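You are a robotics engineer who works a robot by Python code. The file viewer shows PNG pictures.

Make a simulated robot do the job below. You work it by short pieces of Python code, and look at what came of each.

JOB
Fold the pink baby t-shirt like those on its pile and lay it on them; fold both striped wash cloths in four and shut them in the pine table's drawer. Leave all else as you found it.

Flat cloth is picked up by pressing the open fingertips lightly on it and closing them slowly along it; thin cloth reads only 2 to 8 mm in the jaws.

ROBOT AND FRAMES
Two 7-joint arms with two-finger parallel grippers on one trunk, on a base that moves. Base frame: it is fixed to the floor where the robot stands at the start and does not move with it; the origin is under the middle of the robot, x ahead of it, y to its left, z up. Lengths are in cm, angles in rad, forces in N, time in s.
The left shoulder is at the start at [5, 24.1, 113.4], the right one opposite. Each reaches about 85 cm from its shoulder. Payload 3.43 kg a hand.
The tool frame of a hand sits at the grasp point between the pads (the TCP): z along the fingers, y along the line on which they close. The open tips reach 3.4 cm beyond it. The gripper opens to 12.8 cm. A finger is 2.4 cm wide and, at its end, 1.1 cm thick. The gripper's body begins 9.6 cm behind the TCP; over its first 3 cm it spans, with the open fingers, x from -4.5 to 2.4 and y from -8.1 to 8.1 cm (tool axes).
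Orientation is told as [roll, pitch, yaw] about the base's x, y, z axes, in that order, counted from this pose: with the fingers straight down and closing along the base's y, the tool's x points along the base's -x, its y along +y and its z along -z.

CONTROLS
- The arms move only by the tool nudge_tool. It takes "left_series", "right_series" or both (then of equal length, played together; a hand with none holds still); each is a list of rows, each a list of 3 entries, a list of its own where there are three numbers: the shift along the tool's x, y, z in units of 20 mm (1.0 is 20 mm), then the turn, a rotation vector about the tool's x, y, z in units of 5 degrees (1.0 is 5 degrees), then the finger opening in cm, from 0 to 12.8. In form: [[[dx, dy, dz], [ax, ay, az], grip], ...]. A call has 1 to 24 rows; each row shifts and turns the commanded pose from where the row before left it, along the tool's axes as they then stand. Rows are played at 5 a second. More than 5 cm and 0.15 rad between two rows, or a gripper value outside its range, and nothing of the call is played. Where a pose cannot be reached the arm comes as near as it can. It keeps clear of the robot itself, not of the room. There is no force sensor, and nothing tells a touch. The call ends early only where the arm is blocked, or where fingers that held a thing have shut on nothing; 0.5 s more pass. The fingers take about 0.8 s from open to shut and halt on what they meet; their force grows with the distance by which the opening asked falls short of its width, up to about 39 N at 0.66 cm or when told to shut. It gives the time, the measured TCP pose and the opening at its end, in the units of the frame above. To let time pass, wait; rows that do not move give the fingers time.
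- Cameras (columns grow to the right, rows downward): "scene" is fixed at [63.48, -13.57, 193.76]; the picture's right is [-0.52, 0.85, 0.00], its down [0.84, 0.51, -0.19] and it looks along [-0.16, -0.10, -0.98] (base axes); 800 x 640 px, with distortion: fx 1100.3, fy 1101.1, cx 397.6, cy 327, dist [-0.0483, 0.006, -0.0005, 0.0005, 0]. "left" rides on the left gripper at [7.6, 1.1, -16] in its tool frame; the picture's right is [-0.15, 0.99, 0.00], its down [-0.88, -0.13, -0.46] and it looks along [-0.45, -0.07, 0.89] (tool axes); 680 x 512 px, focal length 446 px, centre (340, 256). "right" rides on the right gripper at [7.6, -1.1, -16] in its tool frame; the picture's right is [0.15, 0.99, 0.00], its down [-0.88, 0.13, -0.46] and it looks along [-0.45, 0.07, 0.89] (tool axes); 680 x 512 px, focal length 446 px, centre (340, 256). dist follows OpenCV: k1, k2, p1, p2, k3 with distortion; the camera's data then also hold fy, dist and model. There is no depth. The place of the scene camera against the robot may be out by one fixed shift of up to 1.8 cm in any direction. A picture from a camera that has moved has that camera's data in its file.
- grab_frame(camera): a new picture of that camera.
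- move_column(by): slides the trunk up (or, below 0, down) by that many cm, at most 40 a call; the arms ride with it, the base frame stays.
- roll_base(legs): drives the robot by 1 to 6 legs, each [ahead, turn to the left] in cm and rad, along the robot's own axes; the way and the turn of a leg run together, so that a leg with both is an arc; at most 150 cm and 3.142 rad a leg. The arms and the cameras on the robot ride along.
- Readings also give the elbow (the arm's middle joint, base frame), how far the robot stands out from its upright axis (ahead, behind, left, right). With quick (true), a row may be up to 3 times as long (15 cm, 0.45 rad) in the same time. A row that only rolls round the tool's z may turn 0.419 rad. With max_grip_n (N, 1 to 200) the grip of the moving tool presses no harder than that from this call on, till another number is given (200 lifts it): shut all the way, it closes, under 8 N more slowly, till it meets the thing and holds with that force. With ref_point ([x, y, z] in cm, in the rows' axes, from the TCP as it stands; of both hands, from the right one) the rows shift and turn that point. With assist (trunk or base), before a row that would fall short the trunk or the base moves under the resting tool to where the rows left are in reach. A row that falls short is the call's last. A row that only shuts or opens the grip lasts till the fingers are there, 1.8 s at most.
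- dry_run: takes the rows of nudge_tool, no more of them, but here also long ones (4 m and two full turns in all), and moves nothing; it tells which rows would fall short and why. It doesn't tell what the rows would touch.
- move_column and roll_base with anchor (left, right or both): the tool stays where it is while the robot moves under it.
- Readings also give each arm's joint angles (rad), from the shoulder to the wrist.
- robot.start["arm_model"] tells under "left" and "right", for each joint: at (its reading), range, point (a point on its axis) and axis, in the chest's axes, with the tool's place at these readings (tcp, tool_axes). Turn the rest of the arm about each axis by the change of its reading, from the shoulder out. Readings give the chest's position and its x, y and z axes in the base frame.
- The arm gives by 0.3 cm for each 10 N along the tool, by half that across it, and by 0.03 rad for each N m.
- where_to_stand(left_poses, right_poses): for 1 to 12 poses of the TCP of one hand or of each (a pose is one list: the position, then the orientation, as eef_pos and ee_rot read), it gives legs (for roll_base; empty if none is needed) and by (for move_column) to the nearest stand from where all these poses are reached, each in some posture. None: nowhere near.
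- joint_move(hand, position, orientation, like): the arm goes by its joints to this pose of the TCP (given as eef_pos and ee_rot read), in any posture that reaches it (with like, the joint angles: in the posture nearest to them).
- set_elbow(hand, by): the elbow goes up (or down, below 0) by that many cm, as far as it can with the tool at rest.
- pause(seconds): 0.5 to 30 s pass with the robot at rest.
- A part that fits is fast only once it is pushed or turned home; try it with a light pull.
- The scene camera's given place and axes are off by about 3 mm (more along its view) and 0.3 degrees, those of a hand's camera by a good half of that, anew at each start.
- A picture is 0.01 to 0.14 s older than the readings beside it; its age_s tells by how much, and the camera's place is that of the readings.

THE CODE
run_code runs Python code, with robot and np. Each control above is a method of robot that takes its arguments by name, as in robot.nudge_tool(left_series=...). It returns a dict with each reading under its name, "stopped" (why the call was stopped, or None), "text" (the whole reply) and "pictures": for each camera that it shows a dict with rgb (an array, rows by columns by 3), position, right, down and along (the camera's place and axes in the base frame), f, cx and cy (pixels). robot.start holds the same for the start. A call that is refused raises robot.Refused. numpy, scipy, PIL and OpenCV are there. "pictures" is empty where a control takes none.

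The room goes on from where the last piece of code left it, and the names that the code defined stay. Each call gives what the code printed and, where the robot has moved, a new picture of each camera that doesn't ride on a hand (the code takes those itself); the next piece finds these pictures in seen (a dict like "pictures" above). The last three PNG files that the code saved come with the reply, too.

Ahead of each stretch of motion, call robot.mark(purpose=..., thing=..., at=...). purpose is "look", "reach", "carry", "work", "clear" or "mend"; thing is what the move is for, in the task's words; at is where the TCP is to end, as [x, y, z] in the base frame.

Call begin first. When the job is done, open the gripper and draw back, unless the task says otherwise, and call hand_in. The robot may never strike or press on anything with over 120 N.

Request:
begin()

```text
The code runs in /workdir/runs/start0.
time_s: 0.0
left_eef_pos: [44.06, -0.4, 97.26]
left_ee_rot: [0.0, 0.0, 0.0]
left_opening: 12.79
left_joint angles: [1.658, 0.194, -1.445, 1.534, 1.651, -1.716, 1.353]
left_elbow: [35.7, 28.09, 116.4]
right_eef_pos: [34.83, -36.99, 94.05]
right_ee_rot: [-0.002, 0.002, 0.0]
right_opening: 12.79
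right_joint angles: [-0.367, 1.859, 0.375, 2.142, -1.347, 1.422, -2.482]
right_elbow: [10.2, -53.6, 121.7]
trunk travel left (down, up): [-30.6, 9.5]
robot x, y, heading: [-0.13, 0.24, 0.004]
stands out: [48.0, 28.0, 34.0, 61.0]
chest position: [0.0, 0.0, 113.45]
chest axes: [[1.0, 0.0, 0.0], [0.0, 1.0, 0.0], [0.0, 0.0, 1.0]]
at 0 s; pictures: scene
```

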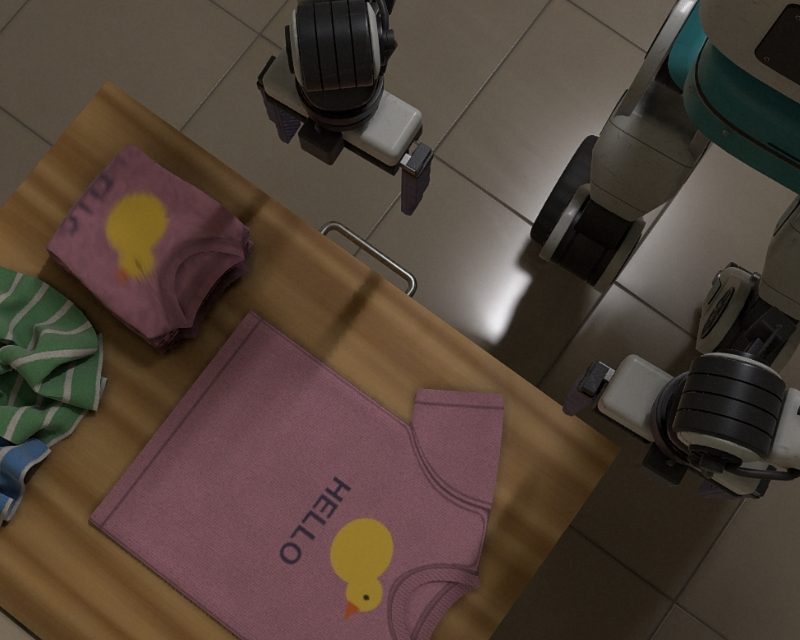

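```python
from PIL import Image
import cv2, json
print(robot.start.keys())
for k,v in robot.start.items():
    if k not in('pictures',): print(k, v)
def show(p,name,scale=1):
    im=Image.fromarray(p['rgb'])
    if scale!=1: im=im.resize((int(im.width*scale),int(im.height*scale)),Image.LANCZOS)
    im.save(name)
L=robot.grab_frame(camera='left');R=robot.grab_frame(camera='right')
print(L.keys()); 
for r in (L,R):
    for c,p in r['pictures'].items():
        print(c,{k:v for k,v in p.items() if k!='rgb'}); show(p,c+'.png',1.5)
S0=robot.start['pictures']['scene'];print({k:v for k,v in S0.items() if k!='rgb'})
show(S0,'scene.png',2)
```

```text
dict_keys(['stopped', 'text', 'time_s', 'left_eef_pos', 'left_ee_rot', 'left_opening', 'left_joint angles', 'left_elbow', 'right_eef_pos', 'right_ee_rot', 'right_opening', 'right_joint angles', 'right_elbow', 'trunk travel left (down, up)', 'robot x, y, heading', 'stands out', 'chest position', 'chest axes', 'pictures', 'arm_model'])
stopped None
text time_s: 0.0
left_eef_pos: [44.06, -0.4, 97.26]
left_ee_rot: [0.0, 0.0, 0.0]
left_opening: 12.79
left_joint angles: [1.658, 0.194, -1.445, 1.534, 1.651, -1.716, 1.353]
left_elbow: [35.7, 28.09, 116.4]
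right_eef_pos: [34.83, -36.99, 94.05]
right_ee_rot: [-0.002, 0.002, 0.0]
right_opening: 12.79
right_joint angles: [-0.367, 1.859, 0.375, 2.142, -1.347, 1.422, -2.482]
right_elbow: [10.2, -53.6, 121.7]
trunk travel left (down, up): [-30.6, 9.5]
robot x, y, heading: [-0.13, 0.24, 0.004]
stands out: [48.0, 28.0, 34.0, 61.0]
chest position: [0.0, 0.0, 113.45]
chest axes: [[1.0, 0.0, 0.0], [0.0, 1.0, 0.0], [0.0, 0.0, 1.0]]
time_s 0.0
left_eef_pos [44.06, -0.4, 97.26]
left_ee_rot [0.0, 0.0, 0.0]
left_opening 12.79
left_joint angles [1.658, 0.194, -1.445, 1.534, 1.651, -1.716, 1.353]
left_elbow [35.7, 28.09, 116.4]
right_eef_pos [34.83, -36.99, 94.05]
right_ee_rot [-0.002, 0.002, 0.0]
right_opening 12.79
right_joint angles [-0.367, 1.859, 0.375, 2.142, -1.347, 1.422, -2.482]
right_elbow [10.2, -53.6, 121.7]
trunk travel left (down, up) [-30.6, 9.5]
robot x, y, heading [-0.13, 0.24, 0.004]
stands out [48.0, 28.0, 34.0, 61.0]
chest position [0.0, 0.0, 113.45]
chest axes [[1.0, 0.0, 0.0], [0.0, 1.0, 0.0], [0.0, 0.0, 1.0]]
arm_model {'left': {'at': [1.65806, 0.19373, -1.44566, 1.53432, 1.65195, -1.71479, 1.35211], 'range': [[-1.15192, 2.96706], [-0.40143, 2.56563], [-2.56563, 2.56563], [0.03491, 2.51327], [-2.86234, 2.86234], [-2.00713, 2.00713], [-3.00197, 3.00197]], 'point': [[5.0, 17.68, 0.0], [5.0, 24.12, 0.0], [14.09, 25.91, 0.8], [35.66, 28.14, 2.93], [39.67, 19.32, 4.48], [44.05, -0.39, 7.41], [44.05, -0.39, 1.91]], 'axis': [[0.0, -1.0, 0.0], [-0.0872, 0.0, 0.9962], [-0.9776, -0.1925, -0.0855], [0.1104, -0.1224, -0.9863], [-0.2149, 0.966, -0.1439], [-0.9761, -0.2172, -0.0002], [-0.0003, 0.0004, 1.0]], 'slides': [False, False, False, False, False, False, False], 'tcp': [44.06, -0.4, -16.19], 'tool_axes': [[-1.0, -0.0002, -0.0003], [-0.0002, 1.0, -0.0004], [0.0003, -0.0004, -1.0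]]}, 'right': {'at': [-0.36669, 1.85947, 0.3749, 2.14187, -1.34687, 1.42332, -2.48238], 'range': [[-1.15192, 2.96706], [-0.40143, 2.56563], [-2.56563, 2.56563], [0.03491, 2.51327], [-2.86234, 2.86234], [-2.00713, 2.00713], [-3.00197, 3.00197]], 'point': [[5.0, -17.67, 0.0], [5.0, -24.11, 0.0], [5.95, -33.03, 2.47], [10.15, -53.62, 8.23], [18.9, -49.31, 7.24], [34.85, -36.95, 4.2], [34.84, -36.96, -1.3]], 'axis': [[0.0, -1.0, 0.0], [-0.9335, 0.0, 0.3586], [0.1021, -0.9586, 0.2657], [-0.0219, 0.2649, 0.964], [0.7816, 0.6058, -0.1487], [-0.6127, 0.7903, -0.0007], [-0.0009, -0.0016, -1.0]], 'slides': [False, False, False, False, False, False, False], 'tcp': [34.83, -36.99, -19.4], 'tool_axes': [[-1.0, -0.0004, 0.0009], [-0.0004, 1.0, -0.0016], [-0.0009, -0.0016, -1.0]]}}
dict_keys(['stopped', 'text', 'taken', 'pictures'])
left {'position': array([ 36.43,   0.75, 113.24]), 'right': array([ 0.1458,  0.9894, -0.0011]), 'down': array([ 0.8802, -0.1292,  0.4566]), 'along': array([ 0.4516, -0.0675, -0.8897]), 'f': 446.1, 'cx': 340.0, 'cy': 256.0, 'age_s': 0.085}
right {'position': array([ 27.27, -38.04, 110.07]), 'right': array([-0.1473,  0.9891, -0.0023]), 'down': array([0.8806, 0.1322, 0.455 ]), 'along': array([ 0.4504,  0.0649, -0.8905]), 'f': 446.1, 'cx': 340.0, 'cy': 256.0, 'age_s': 0.091}
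{'position': array([ 63.48, -13.57, 193.76]), 'right': array([-0.5241,  0.8517,  0.    ]), 'down': array([ 0.8363,  0.5146, -0.1892]), 'along': array([-0.1612, -0.0992, -0.9819]), 'f': 1100.3, 'cx': 397.6, 'cy': 327.0, 'fy': 1101.1, 'dist': array([-0.0483,  0.006 , -0.0005,  0.0005,  0.    ]), 'model': 'radial', 'age_s': 0.095}
at 0 s; pictures: left.png, right.png, scene.png
```

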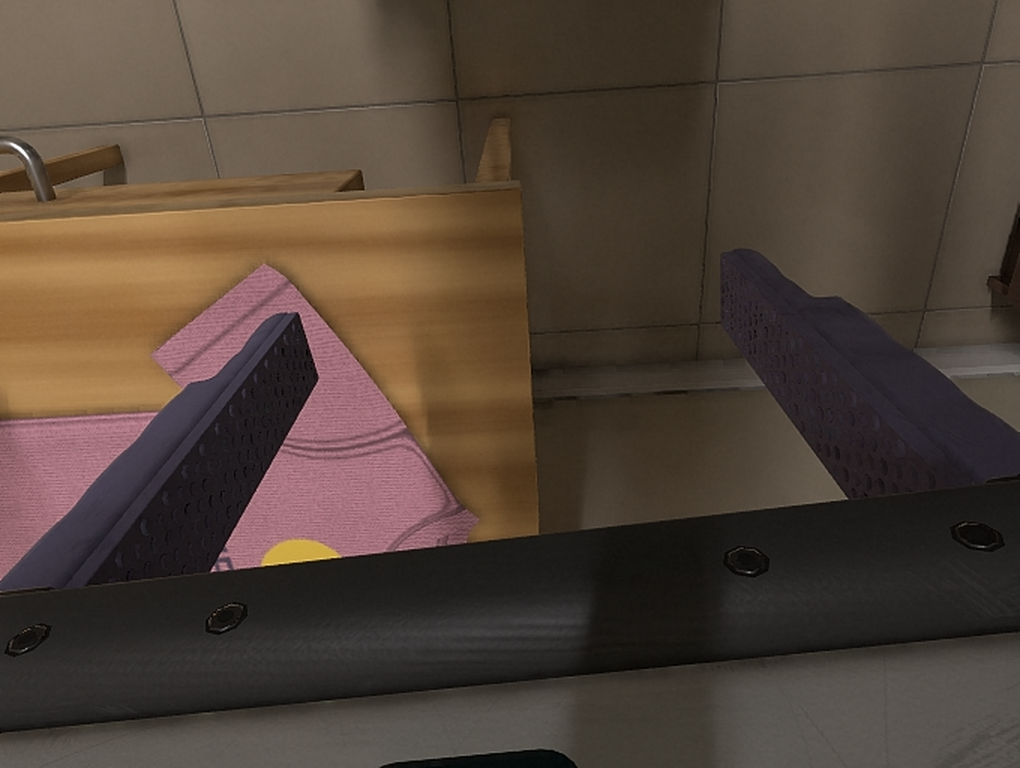

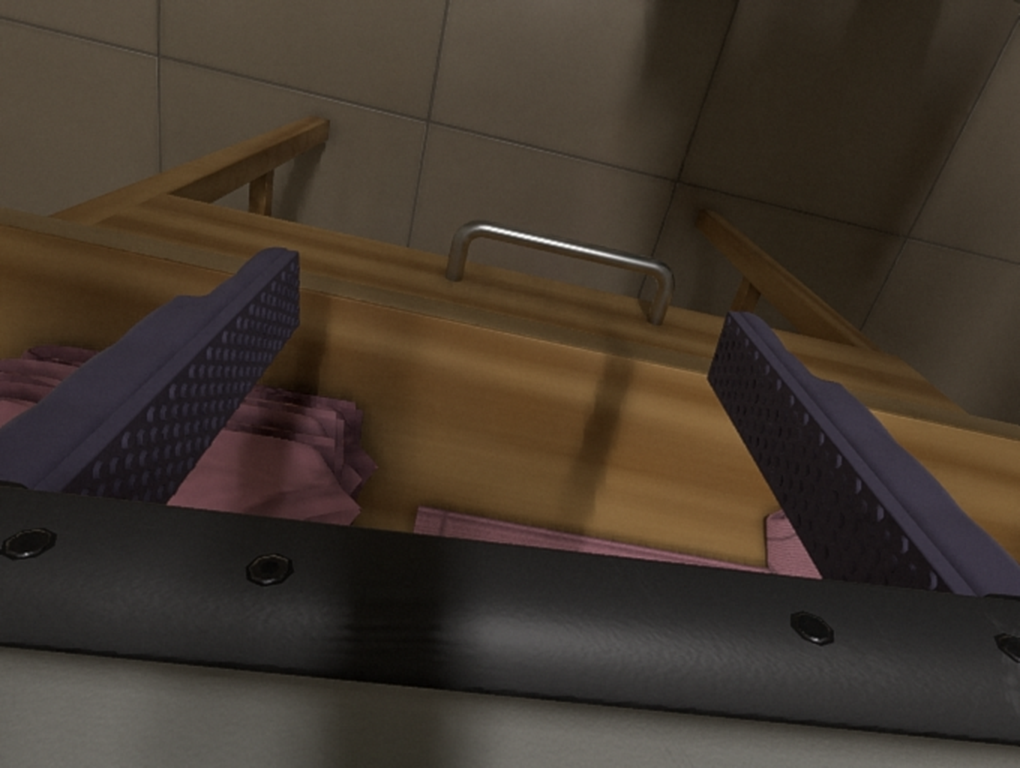

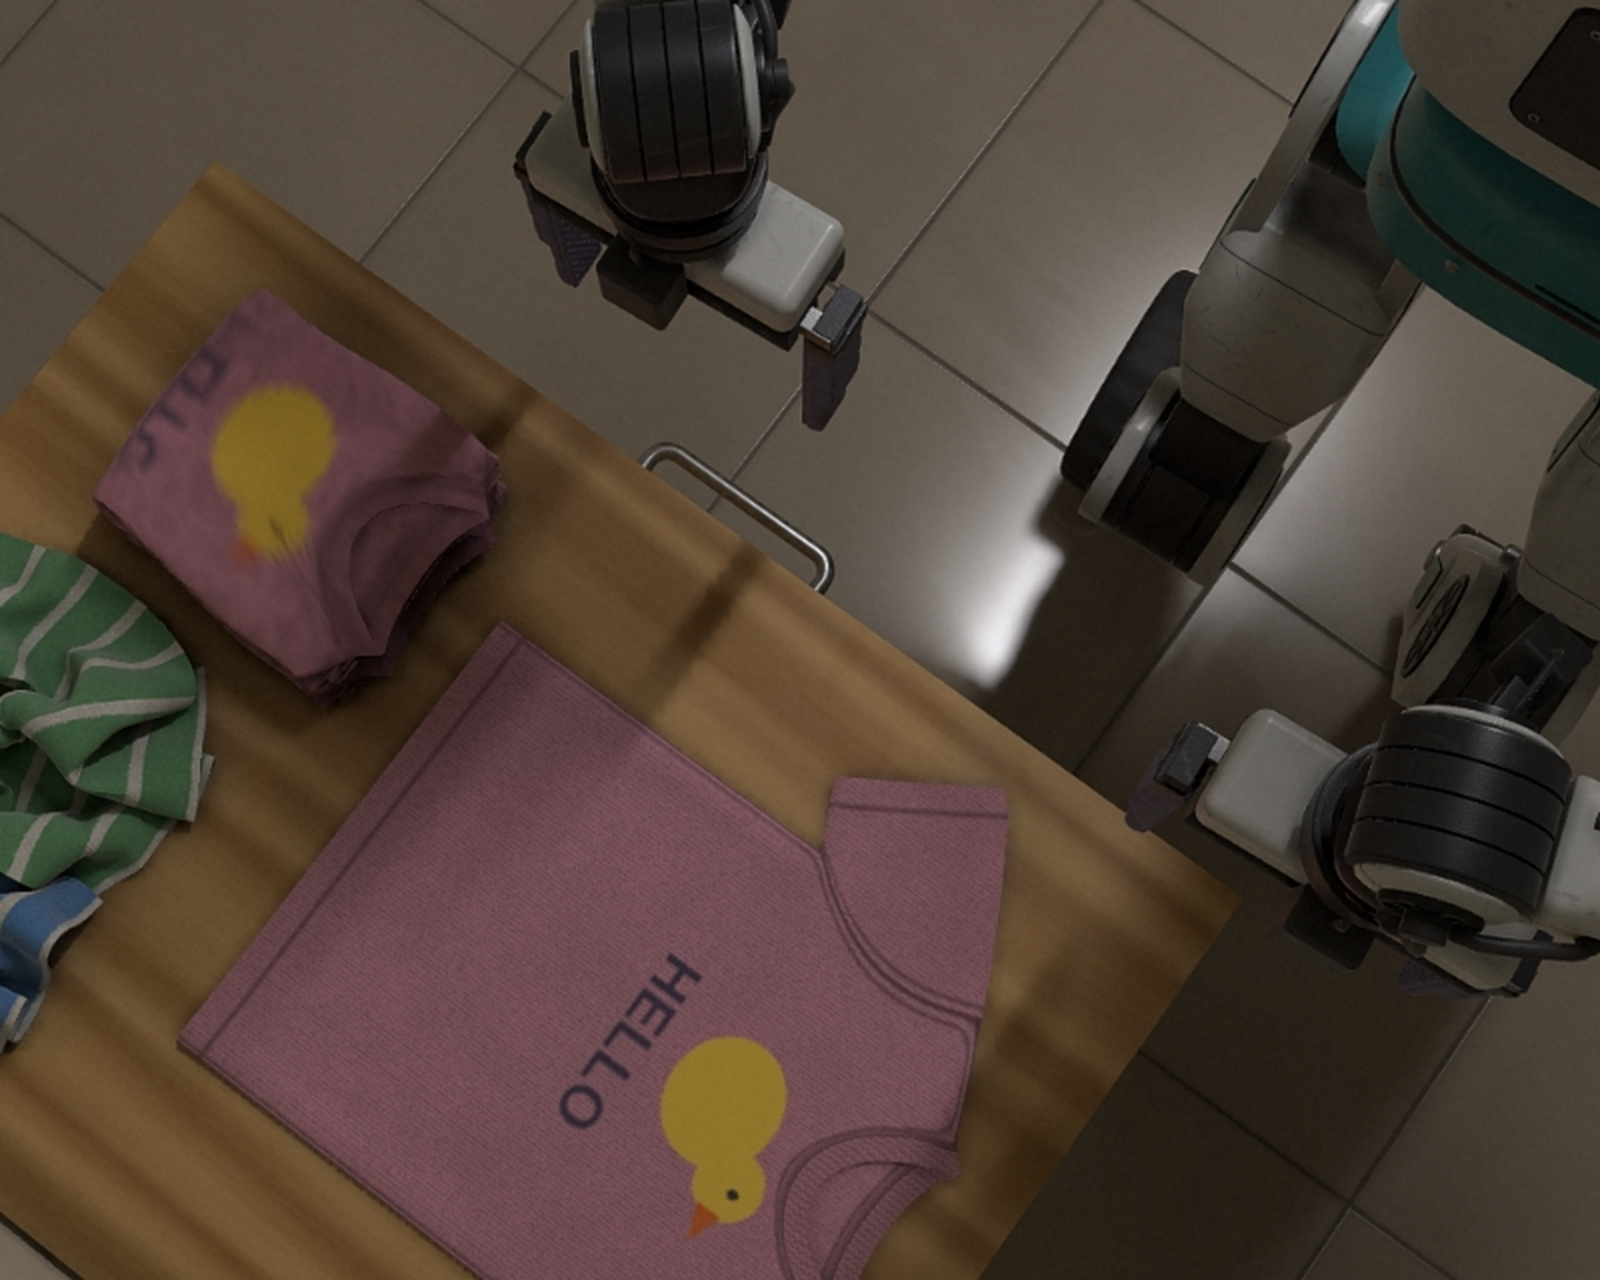

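```python
L0=L['pictures']['left'];R0=R['pictures']['right']
def ray(p,u,v):
    if 'dist' in p:
        K=np.array([[p['f'],0,p['cx']],[0,p['fy'],p['cy']],[0,0,1]])
        x,y=cv2.undistortPoints(np.array([[[u,v]]],float),K,np.array(p['dist']))[0,0]
    else: x,y=(u-p['cx'])/p['f'],(v-p['cy'])/p['f']
    d=np.array(p['along'])+x*np.array(p['right'])+y*np.array(p['down'])
    return np.array(p['position'],float),d/np.linalg.norm(d)
def onz(p,u,v,z):
    o,d=ray(p,u,v); return o+d*(z-o[2])/d[2]
def tri(*obs):
    A=np.zeros((3,3));b=np.zeros(3);rs=[ray(*o) for o in obs]
    for o,d in rs:
        M=np.eye(3)-np.outer(d,d);A+=M;b+=M@o
    X=np.linalg.solve(A,b)
    return X.round(2),[round(float(np.linalg.norm(np.cross(X-o,d))),2) for o,d in rs]
def proj(p,X):
    X=np.asarray(X,float)-np.array(p['position'])
    z=X@np.array(p['along']);x=X@np.array(p['right'])/z;y=X@np.array(p['down'])/z
    if 'dist' in p:
        k1,k2,p1,p2,k3=p['dist'];r2=x*x+y*y;f=1+k1*r2+k2*r2**2+k3*r2**3
        x,y=x*f+2*p1*x*y+p2*(r2+2*x*x),y*f+p1*(r2+2*y*y)+2*p2*x*y
    return np.stack([p['f']*x+p['cx'],p.get('fy',p['f'])*y+p['cy']],-1)
print('table corner',tri((S0,620,450),(L0,521/1.5,189/1.5)))
print('sleeve1',tri((S0,503.5,394.5),(L0,266/1.5,263/1.5)))
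print('sleeve2',tri((S0,416.5,388.5),(L0,151/1.5,353/1.5)))
print('sleeve2 R',tri((S0,416.5,388.5),(L0,151/1.5,353/1.5),(R0,768/1.5,515/1.5)))
print('sleeve2 LR',tri((L0,151/1.5,353/1.5),(R0,768/1.5,515/1.5)))
print('hem',tri((S0,251,311.5),(R0,418/1.5,507/1.5)))
print('handle R',tri((S0,331,224),(R0,468/1.5,229/1.5)))
print('handle L',tri((S0,414,281),(R0,667/1.5,270/1.5),(L0,28/1.5,148/1.5)))
print('handle L',tri((R0,667/1.5,270/1.5),(L0,28/1.5,148/1.5)))
```

```text
table corner (array([43.33,  0.87, 78.7 ]), [0.62, 0.62])
sleeve1 (array([ 44.82, -12.33,  80.82]), [0.58, 0.58])
sleeve2 (array([ 48.91, -20.32,  80.23]), [0.57, 0.57])
sleeve2 R (array([ 48.81, -20.34,  79.95]), [0.63, 0.56, 0.26])
sleeve2 LR (array([ 48.33, -20.57,  80.39]), [0.1, 0.1])
hem (array([ 51.45, -39.59,  79.12]), [0.25, 0.25])
handle R (array([ 37.16, -38.98,  71.34]), [0.15, 0.15])
handle L (array([ 37.83, -27.33,  72.58]), [0.41, 0.27, 0.3])
handle L (array([ 37.67, -27.5 ,  72.78]), [0.16, 0.16])
at 0 s; pictures: none, as the robot has not moved
```

```python
from PIL import ImageDraw
def crop(p,u,v,r=30,s=6,gam=0.7):
    im=Image.fromarray((255*(p['rgb']/255.)**gam).astype(np.uint8)).crop((int(u-r),int(v-r),int(u+r),int(v+r))).resize((2*r*s,2*r*s),Image.BICUBIC)
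    d=ImageDraw.Draw(im)
    u0,v0=int(u-r),int(v-r)
    for k in range((u0//10+1)*10,u0+2*r,10):
        x=(k-u0+.5)*s; d.line([(x,0),(x,8)],fill='cyan'); d.text((x+2,8),str(k),fill='cyan')
    for k in range((v0//10+1)*10,v0+2*r,10):
        y=(k-v0+.5)*s; d.line([(0,y),(8,y)],fill='cyan'); d.text((10,y-5),str(k),fill='cyan')
    return im
def sheet(ims,name,n=4):
    w,h=ims[0].size;rows=(len(ims)+n-1)//n
    S=Image.new('RGB',(w*n,h*rows))
    for i,im in enumerate(ims): S.paste(im,((i%n)*w,(i//n)*h))
    S.save(name)
sheet([crop(S0,620,450),crop(L0,347,126),crop(S0,503,394),crop(L0,177,175),crop(S0,416,388),crop(L0,101,235),crop(R0,512,343),crop(S0,251,311),crop(R0,279,338),crop(S0,410,195),crop(S0,575,400),crop(S0,287,125)],'c.png')
for X in ([34.83,-36.99+6.4,90.65],[34.83,-36.99-6.4,90.65],[44.06,-0.4-6.4,93.86]):
    print(proj(S0,X))
print(proj(R0,[34.83-1.2,-36.99+6.4,90.65])*1.5,proj(R0,[34.83+1.2,-36.99+6.4,90.65])*1.5,proj(R0,[34.83-1.2,-36.99-6.4,90.65])*1.5,proj(R0,[34.83+1.2,-36.99-6.4,90.65])*1.5)
```

```text
[402.92020496 191.82839885]
[292.8504802  127.04964088]
[571.8617252 394.1779392]
[719.95695974 311.04112247] [698.61905767 379.77504805] [301.12842116 250.82573923] [300.61261656 325.40832663]
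at 0 s; pictures: c.png
```

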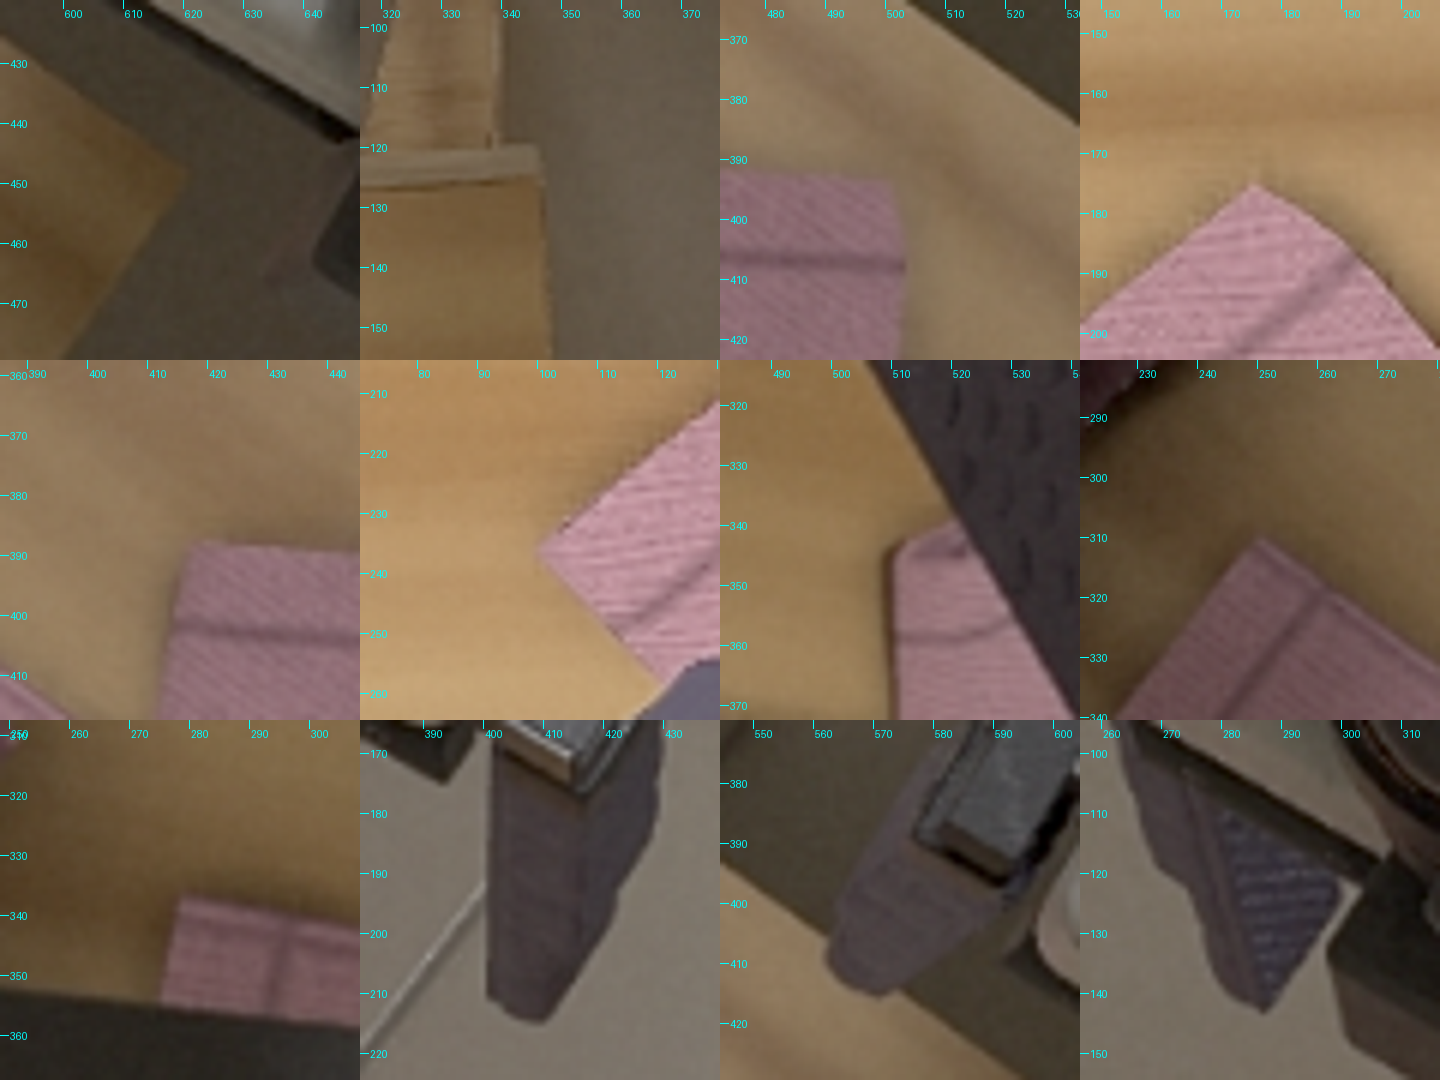

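```python
from scipy.optimize import least_squares
obs=[[(S0,621,449),(L0,346.3,124.3)],
[(S0,501.5,393.5),(L0,175.5,174.5)],
[(S0,502.8,407.8),(L0,191.8,186.8)],
[(S0,417,387.5),(L0,99.5,236),(R0,510.5,344)],
[(S0,414.3,402.3),(L0,113,249),(R0,510.7,358.6)],
[(S0,250.6,309.5),(R0,278.5,336.7)],
[(S0,261,317.3),(R0,297,340.3)]]
fixed=[([34.83+1.15,-36.99-6.4,90.65],(287.3,143)),([34.83-1.15,-36.99-6.4,90.65],(300,123))]
def shifted(p,s):
    q=dict(p);q['position']=np.array(p['position'])+s;return q
def res(x):
    s=x[:3];P=x[3:].reshape(-1,3);r=[]
    for X,ob in zip(P,obs):
        for p,u,v in ob:
            q=shifted(p,s) if p is S0 else p
            r+=list(proj(q,X)-[u,v])
    for X,uv in fixed: r+=list(proj(shifted(S0,s),X)-uv)
    r+=list(s/1.0)
    return r
x0=np.concatenate([np.zeros(3)]+[tri(*o)[0] for o in obs])
sol=least_squares(res,x0);print(sol.x[:3]);print(sol.x[3:].reshape(-1,3).round(2));print(np.round(sol.fun,1))
SH=sol.x[:3]
def topview(p,z,x0=25,x1=100,y0=-80,y1=15,s=14,gam=0.75,grid=True):
    # image up = +x, image left = +y
    xs=np.arange(x1,x0,-1/s);ys=np.arange(y1,y0,-1/s)
    X,Y=np.meshgrid(xs,ys,indexing='ij')
    uv=proj(p,np.stack([X,Y,np.full_like(X,z)],-1)).astype(np.float32)
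    im=cv2.remap(p['rgb'],uv[...,0],uv[...,1],cv2.INTER_CUBIC)
    im=Image.fromarray((255*(im/255.)**gam).astype(np.uint8));d=ImageDraw.Draw(im,'RGBA')
    if grid:
        for x in range(int(np.ceil(x0/5)*5),int(x1)+1,5):
            d.line([(0,(x1-x)*s),(im.width,(x1-x)*s)],fill=(0,255,255,55));d.text((2,(x1-x)*s),str(x),fill='yellow')
        for y in range(int(np.ceil(y0/5)*5),int(y1)+1,5):
            d.line([((y1-y)*s,0),((y1-y)*s,im.height)],fill=(0,255,255,55));d.text(((y1-y)*s+2,2),str(y),fill='yellow')
    return im
def SC(p=None):
    if p is None: p=robot.grab_frame(camera='scene')['pictures']['scene']
    return shifted(p,SH)
topview(SC(S0),79.5).save('top.png')
```

```text
[-1.02143019 -0.88125133 -1.7327231 ]
[[ 42.82   0.26  79.48]
 [ 44.45 -13.07  80.35]
 [ 45.62 -12.2   80.17]
 [ 48.41 -20.7   80.39]
 [ 49.83 -20.15  80.31]
 [ 50.55 -39.77  80.21]
 [ 50.66 -38.28  80.27]]
[-0.2 -0.2  0.2  0.1 -0.  -0.1  0.1  0.  -0.  -0.1  0.1  0.   0.6 -0.2
  0.2 -0.8 -0.8  1.1  0.6 -0.4  0.2  0.5 -0.4 -0.1 -0.4 -0.2  0.3 -0.
  0.6  0.2 -0.5  0.1 -0.6  0.  -0.5  0.9 -1.  -0.9 -1.7]
at 0 s; pictures: top.png
```

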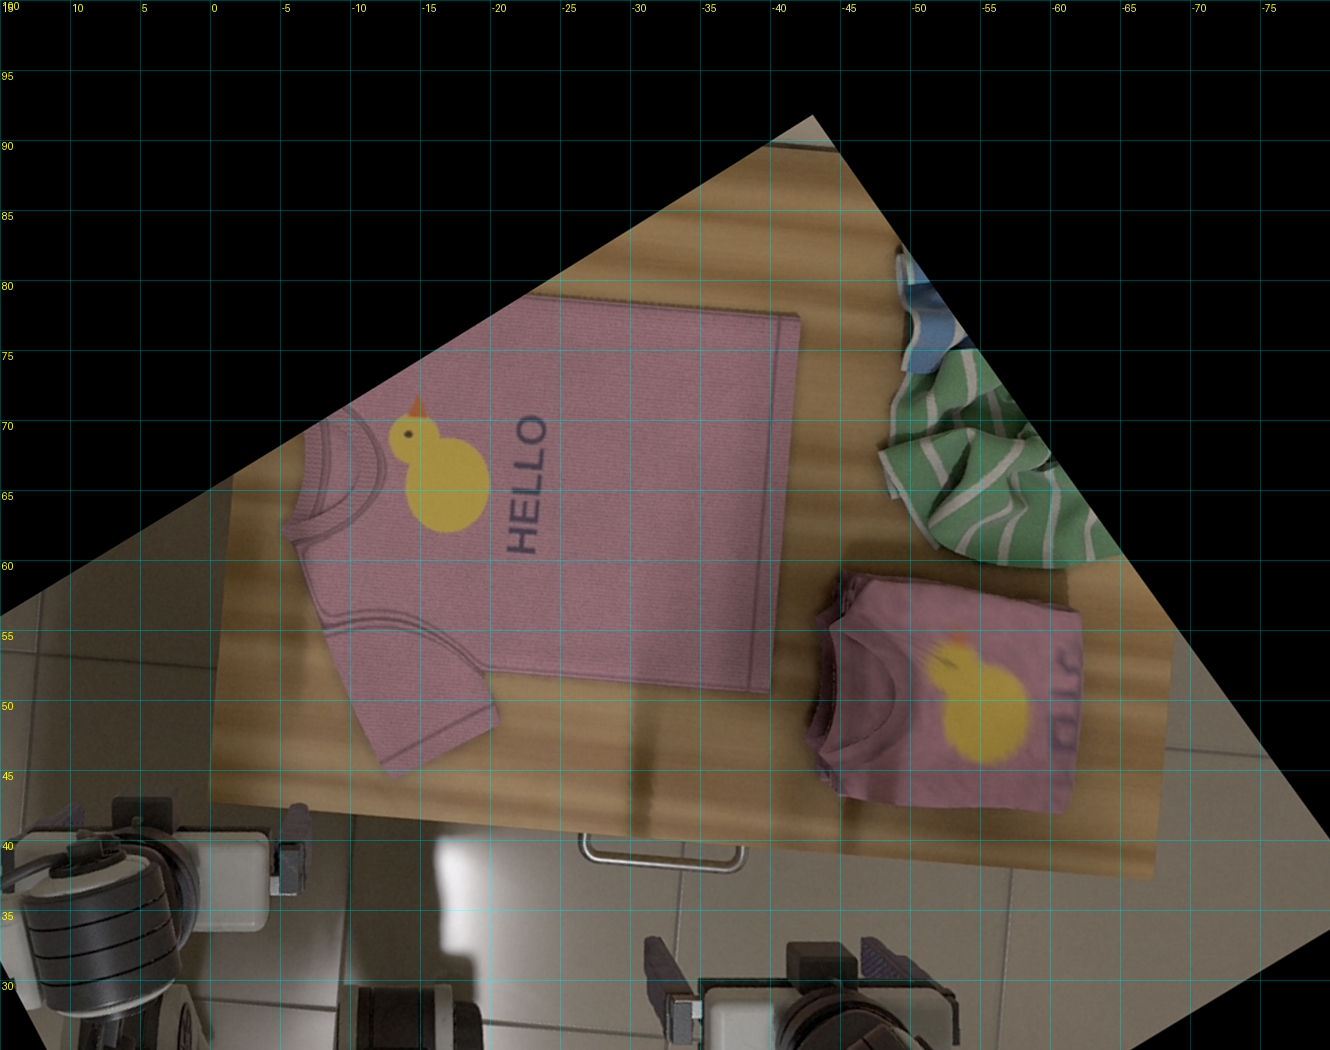

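```python
def zoom(p,box,s,gam=0.6):
    return Image.fromarray((255*(p['rgb']/255.)**gam).astype(np.uint8)).crop(box).resize(((box[2]-box[0])*s,(box[3]-box[1])*s),Image.BICUBIC)
def avg(cam,n=6):
    ps=[robot.grab_frame(camera=cam)['pictures'][cam] for _ in range(n)]
    q=dict(ps[-1]);q['rgb']=np.mean([p['rgb'] for p in ps],0).astype(np.uint8);return q
S0a=avg('scene');R0a=avg('right')
zoom(S0a,(30,130,290,380),5).save('a.png')
zoom(R0a,(0,200,320,370),4).save('b.png')
zoom(S0a,(0,250,140,540),5).save('c.png')
```

```text
at 0 s; pictures: a.png, b.png, c.png
```

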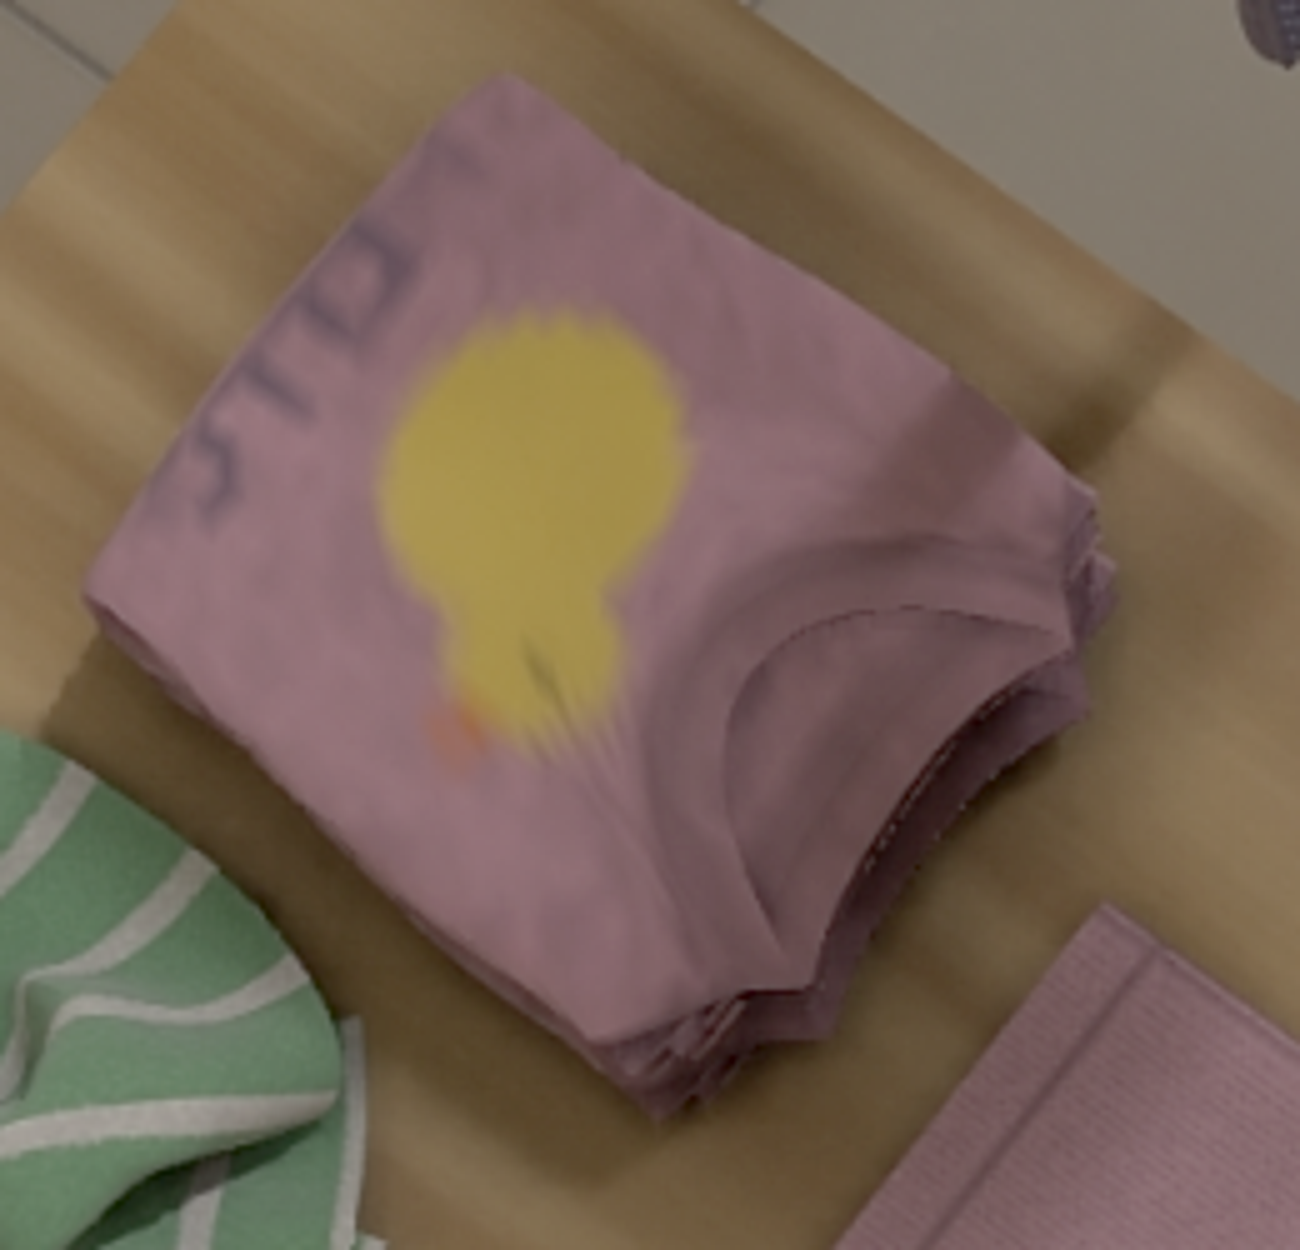

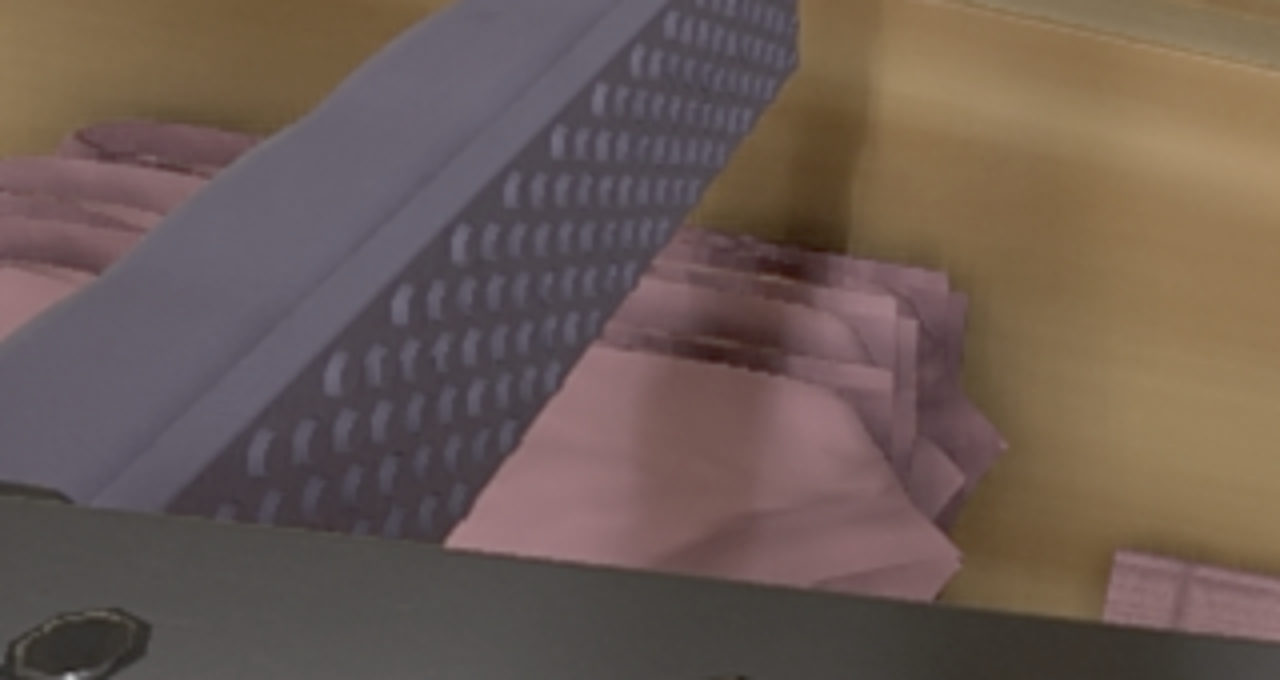

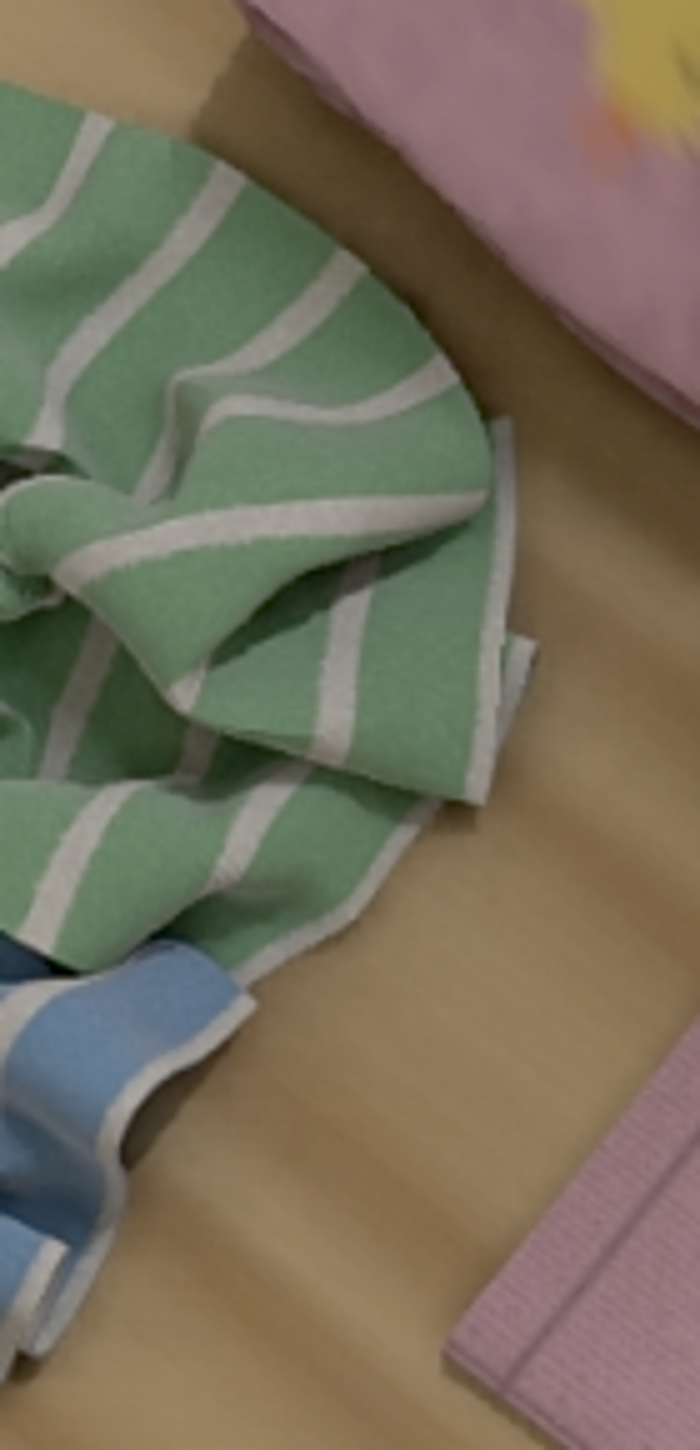

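```python
S=SC(S0a)
print('pile collar tip',tri((S,30+1070/5,130+645/5),(R0,961/4,200+557/4)))
print('pile low collar tip',tri((S,30+1088/5,130+712/5),(R0,1007/4,200+445/4)))
print('leg L foot',onz(L0,503/1.5,119/1.5,0),onz(R0,703/1.5,210/1.5,0))
print('leg R foot',onz(R0,325/1.5,122/1.5,0))
print('skirting',onz(L0,540/1.5,370/1.5,0),onz(L0,1000/1.5,347/1.5,0))
print('furniture',onz(L0,990/1.5,280/1.5,0),onz(L0,995/1.5,305/1.5,0))
print('far edge',onz(S,0,610,79.5),onz(S,35,638,79.5))
print('front edge',onz(S,108,82,79.5),onz(S,621,449,79.5),onz(S,0,207,79.5))
for uv in [(533,235),(585,137),(603,290),(640,220),(600,190),(660,215),(700,330),(735,265)]:
    print(uv,[onz(S,*uv,z).round(0) for z in (10,25,50,70)])
print('drawer corner',onz(L0,360/1.5,170/1.5,66),onz(L0,360/1.5,170/1.5,68),onz(R0,165/1.5,196/1.5,66))
zoom(S0a,(500,0,800,400),3).save('a.png')
```

```text
pile collar tip (array([ 47.11, -42.01,  85.38]), [0.07, 0.07])
pile low collar tip (array([ 47.53, -41.93,  81.35]), [0.05, 0.05])
leg L foot [47.16611181 -2.07263326  0.        ] [46.78005536 -3.60563186  0.        ]
leg R foot [ 42.35108199 -64.86849398   0.        ]
skirting [91.79960137 -1.82368831  0.        ] [99.45783972 82.87786692  0.        ]
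furniture [8.58251030e+01 7.87561835e+01 1.42108547e-14] [90.79065919 80.47221898  0.        ]
far edge [ 89.45795772 -44.63136182  79.5       ] [ 89.8172754  -40.07527389  79.5       ]
front edge [ 37.36382889 -67.12988318  79.5       ] [42.82948001  0.28127107 79.5       ] [ 55.18201847 -68.97113008  79.5       ]
(533, 235) [array([  7., -21.,  10.]), array([ 11., -21.,  25.]), array([ 19., -20.,  50.]), array([ 25., -19.,  70.])]
(585, 137) [array([-13., -23.,  10.]), array([ -7., -22.,  25.]), array([  3., -21.,  50.]), array([ 12., -20.,  70.])]
(603, 290) [array([ 9., -6., 10.]), array([13., -7., 25.]), array([21., -8., 50.]), array([27., -9., 70.])]
(640, 220) [array([-5., -7., 10.]), array([ 0., -8., 25.]), array([10., -9., 50.]), array([ 17., -10.,  70.])]
(600, 190) [array([ -6., -16.,  10.]), array([ -1., -16.,  25.]), array([  9., -15.,  50.]), array([ 16., -15.,  70.])]
(660, 215) [array([-8., -5., 10.]), array([-2., -5., 25.]), array([ 8., -7., 50.]), array([15., -8., 70.])]
(700, 330) [array([ 6., 11., 10.]), array([11.,  9., 25.]), array([19.,  5., 50.]), array([25.,  3., 70.])]
(735, 265) [array([-7., 11., 10.]), array([-1.,  9., 25.]), array([ 8.,  5., 50.]), array([16.,  2., 70.])]
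drawer corner [ 42.69934909 -10.56272776  66.        ] [ 42.43392364 -10.08378078  68.        ] [ 39.35552218 -58.93236673  66.        ]
at 0 s; pictures: a.png
```

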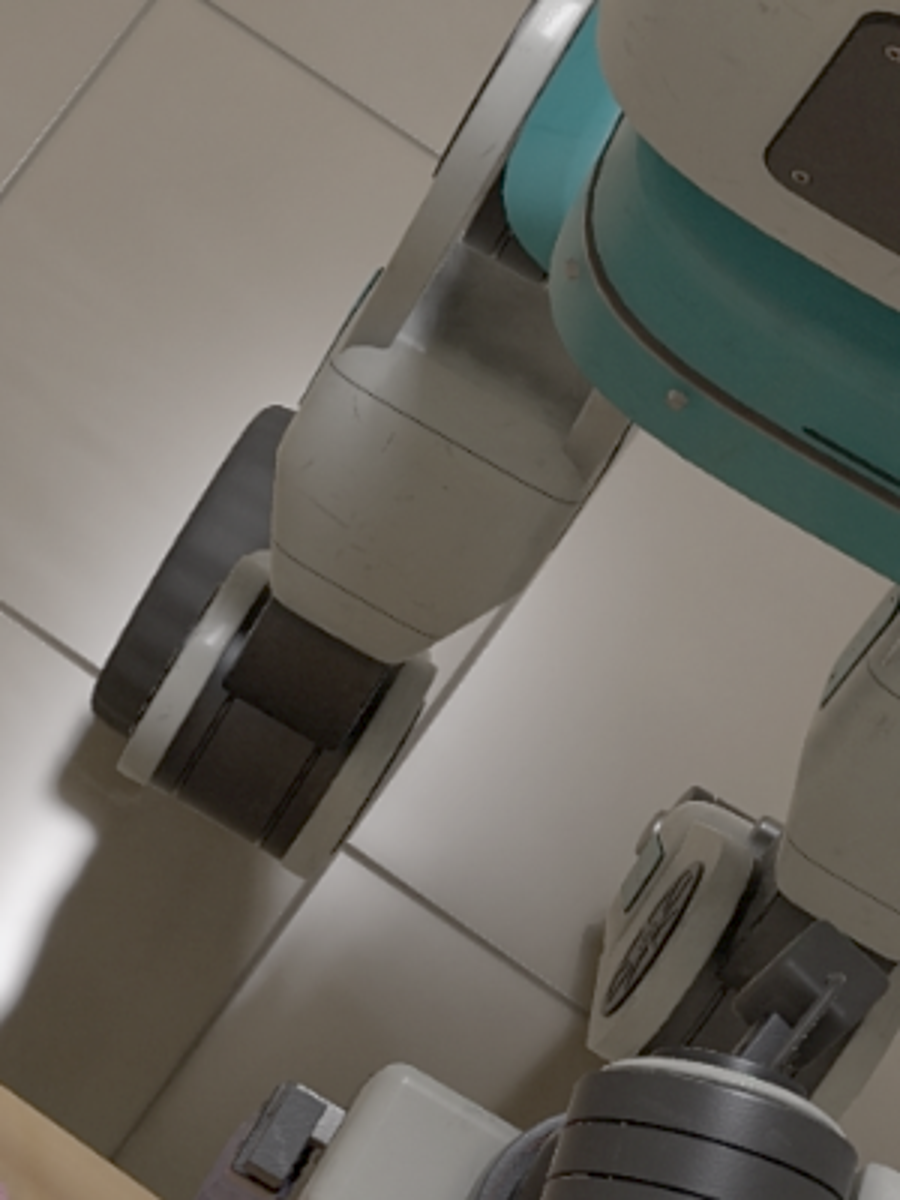

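```python
from scipy.spatial.transform import Rotation as Rot, Slerp
RB=np.diag([-1.,1,-1])
def rpy2R(r): return Rot.from_euler('xyz',r).as_matrix()@RB
def R2rpy(M): return Rot.from_matrix(M@RB).as_euler('xyz')
TH=np.radians(-4.66)   # table's heading
EX=np.array([np.cos(TH),np.sin(TH),0]);EY=np.array([-np.sin(TH),np.cos(TH),0]);EZ=np.array([0,0,1.])
ZT=79.5
def ori(yaw,tilt=0,tdir=0):
    # yaw (deg) from the table's heading; the fingers lean by tilt (deg) toward the direction tdir (deg from the table's heading)
    a=TH+np.radians(tdir);d=np.array([np.cos(a),np.sin(a),0])
    ax=np.cross([0,0,-1.],d)
    return Rot.from_rotvec(ax*np.radians(tilt)).as_matrix()@Rot.from_euler('z',TH+np.radians(yaw)).as_matrix()@RB
ST={}
def upd(r):
    for k,v in r.items():
        if k not in('pictures',): ST[k]=v
    return r
upd(robot.start)
CMD={h:[np.array(ST[h+'_eef_pos'],float),rpy2R(ST[h+'_ee_rot']),12.8] for h in('left','right')}
def sync(hs=('left','right')):
    for h in hs: CMD[h][0]=np.array(ST[h+'_eef_pos'],float);CMD[h][1]=rpy2R(ST[h+'_ee_rot'])
def rows_of(start,poses):
    p,M,_=start;rows=[]
    for q,N,g in poses:
        rows.append([list(map(float,M.T@(q-p)/2)),list(map(float,Rot.from_matrix(M.T@N).as_rotvec()/np.radians(5))),float(np.clip(g,0,12.8))]);p,M=q,N
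    return rows
def rep():
    for h in('left','right'):
        e=np.array(ST[h+'_eef_pos'])-CMD[h][0];er=np.degrees(Rot.from_matrix(rpy2R(ST[h+'_ee_rot'])@CMD[h][1].T).magnitude())
        print(h,ST[h+'_eef_pos'],'err',e.round(2),'rot err %.1f'%er,'open',ST[h+'_opening'],'q',ST[h+'_joint angles'],'elb',ST[h+'_elbow'])
    print('t',ST['time_s'],'base',ST['robot x, y, heading'],'chest',ST['chest position'],'stopped',ST['stopped'])
def P(p,M): return list(map(float,p))+list(map(float,R2rpy(M)))
for nm,lp,rp in [('grasp',[P([45,-12,83],ori(-90))],[P([52,-38,83],ori(-90))]),
                 ('all',[P([45,-12,83],ori(-90)),P([48,-12,126],ori(-90,30)),P([75,-14,97],ori(-90))],[P([52,-38,83],ori(-90)),P([48,-38,119],ori(-90,30)),P([73,-40,90],ori(-90)),P([78,-55,85],ori(-90,10))])]:
    r=robot.where_to_stand(left_poses=lp,right_poses=rp);print(nm,r['text'])
topview(S,0,x0=-50,x1=110,y0=-130,y1=60,s=6).save('top.png')
```

```text
grasp legs: [[7.5, 0.0]]
by: 0.0
all legs: [[0.0, -0.983], [27.04, 0.0], [0.0, 0.983]]
by: 0.0
at 0 s; pictures: scene, top.png
```

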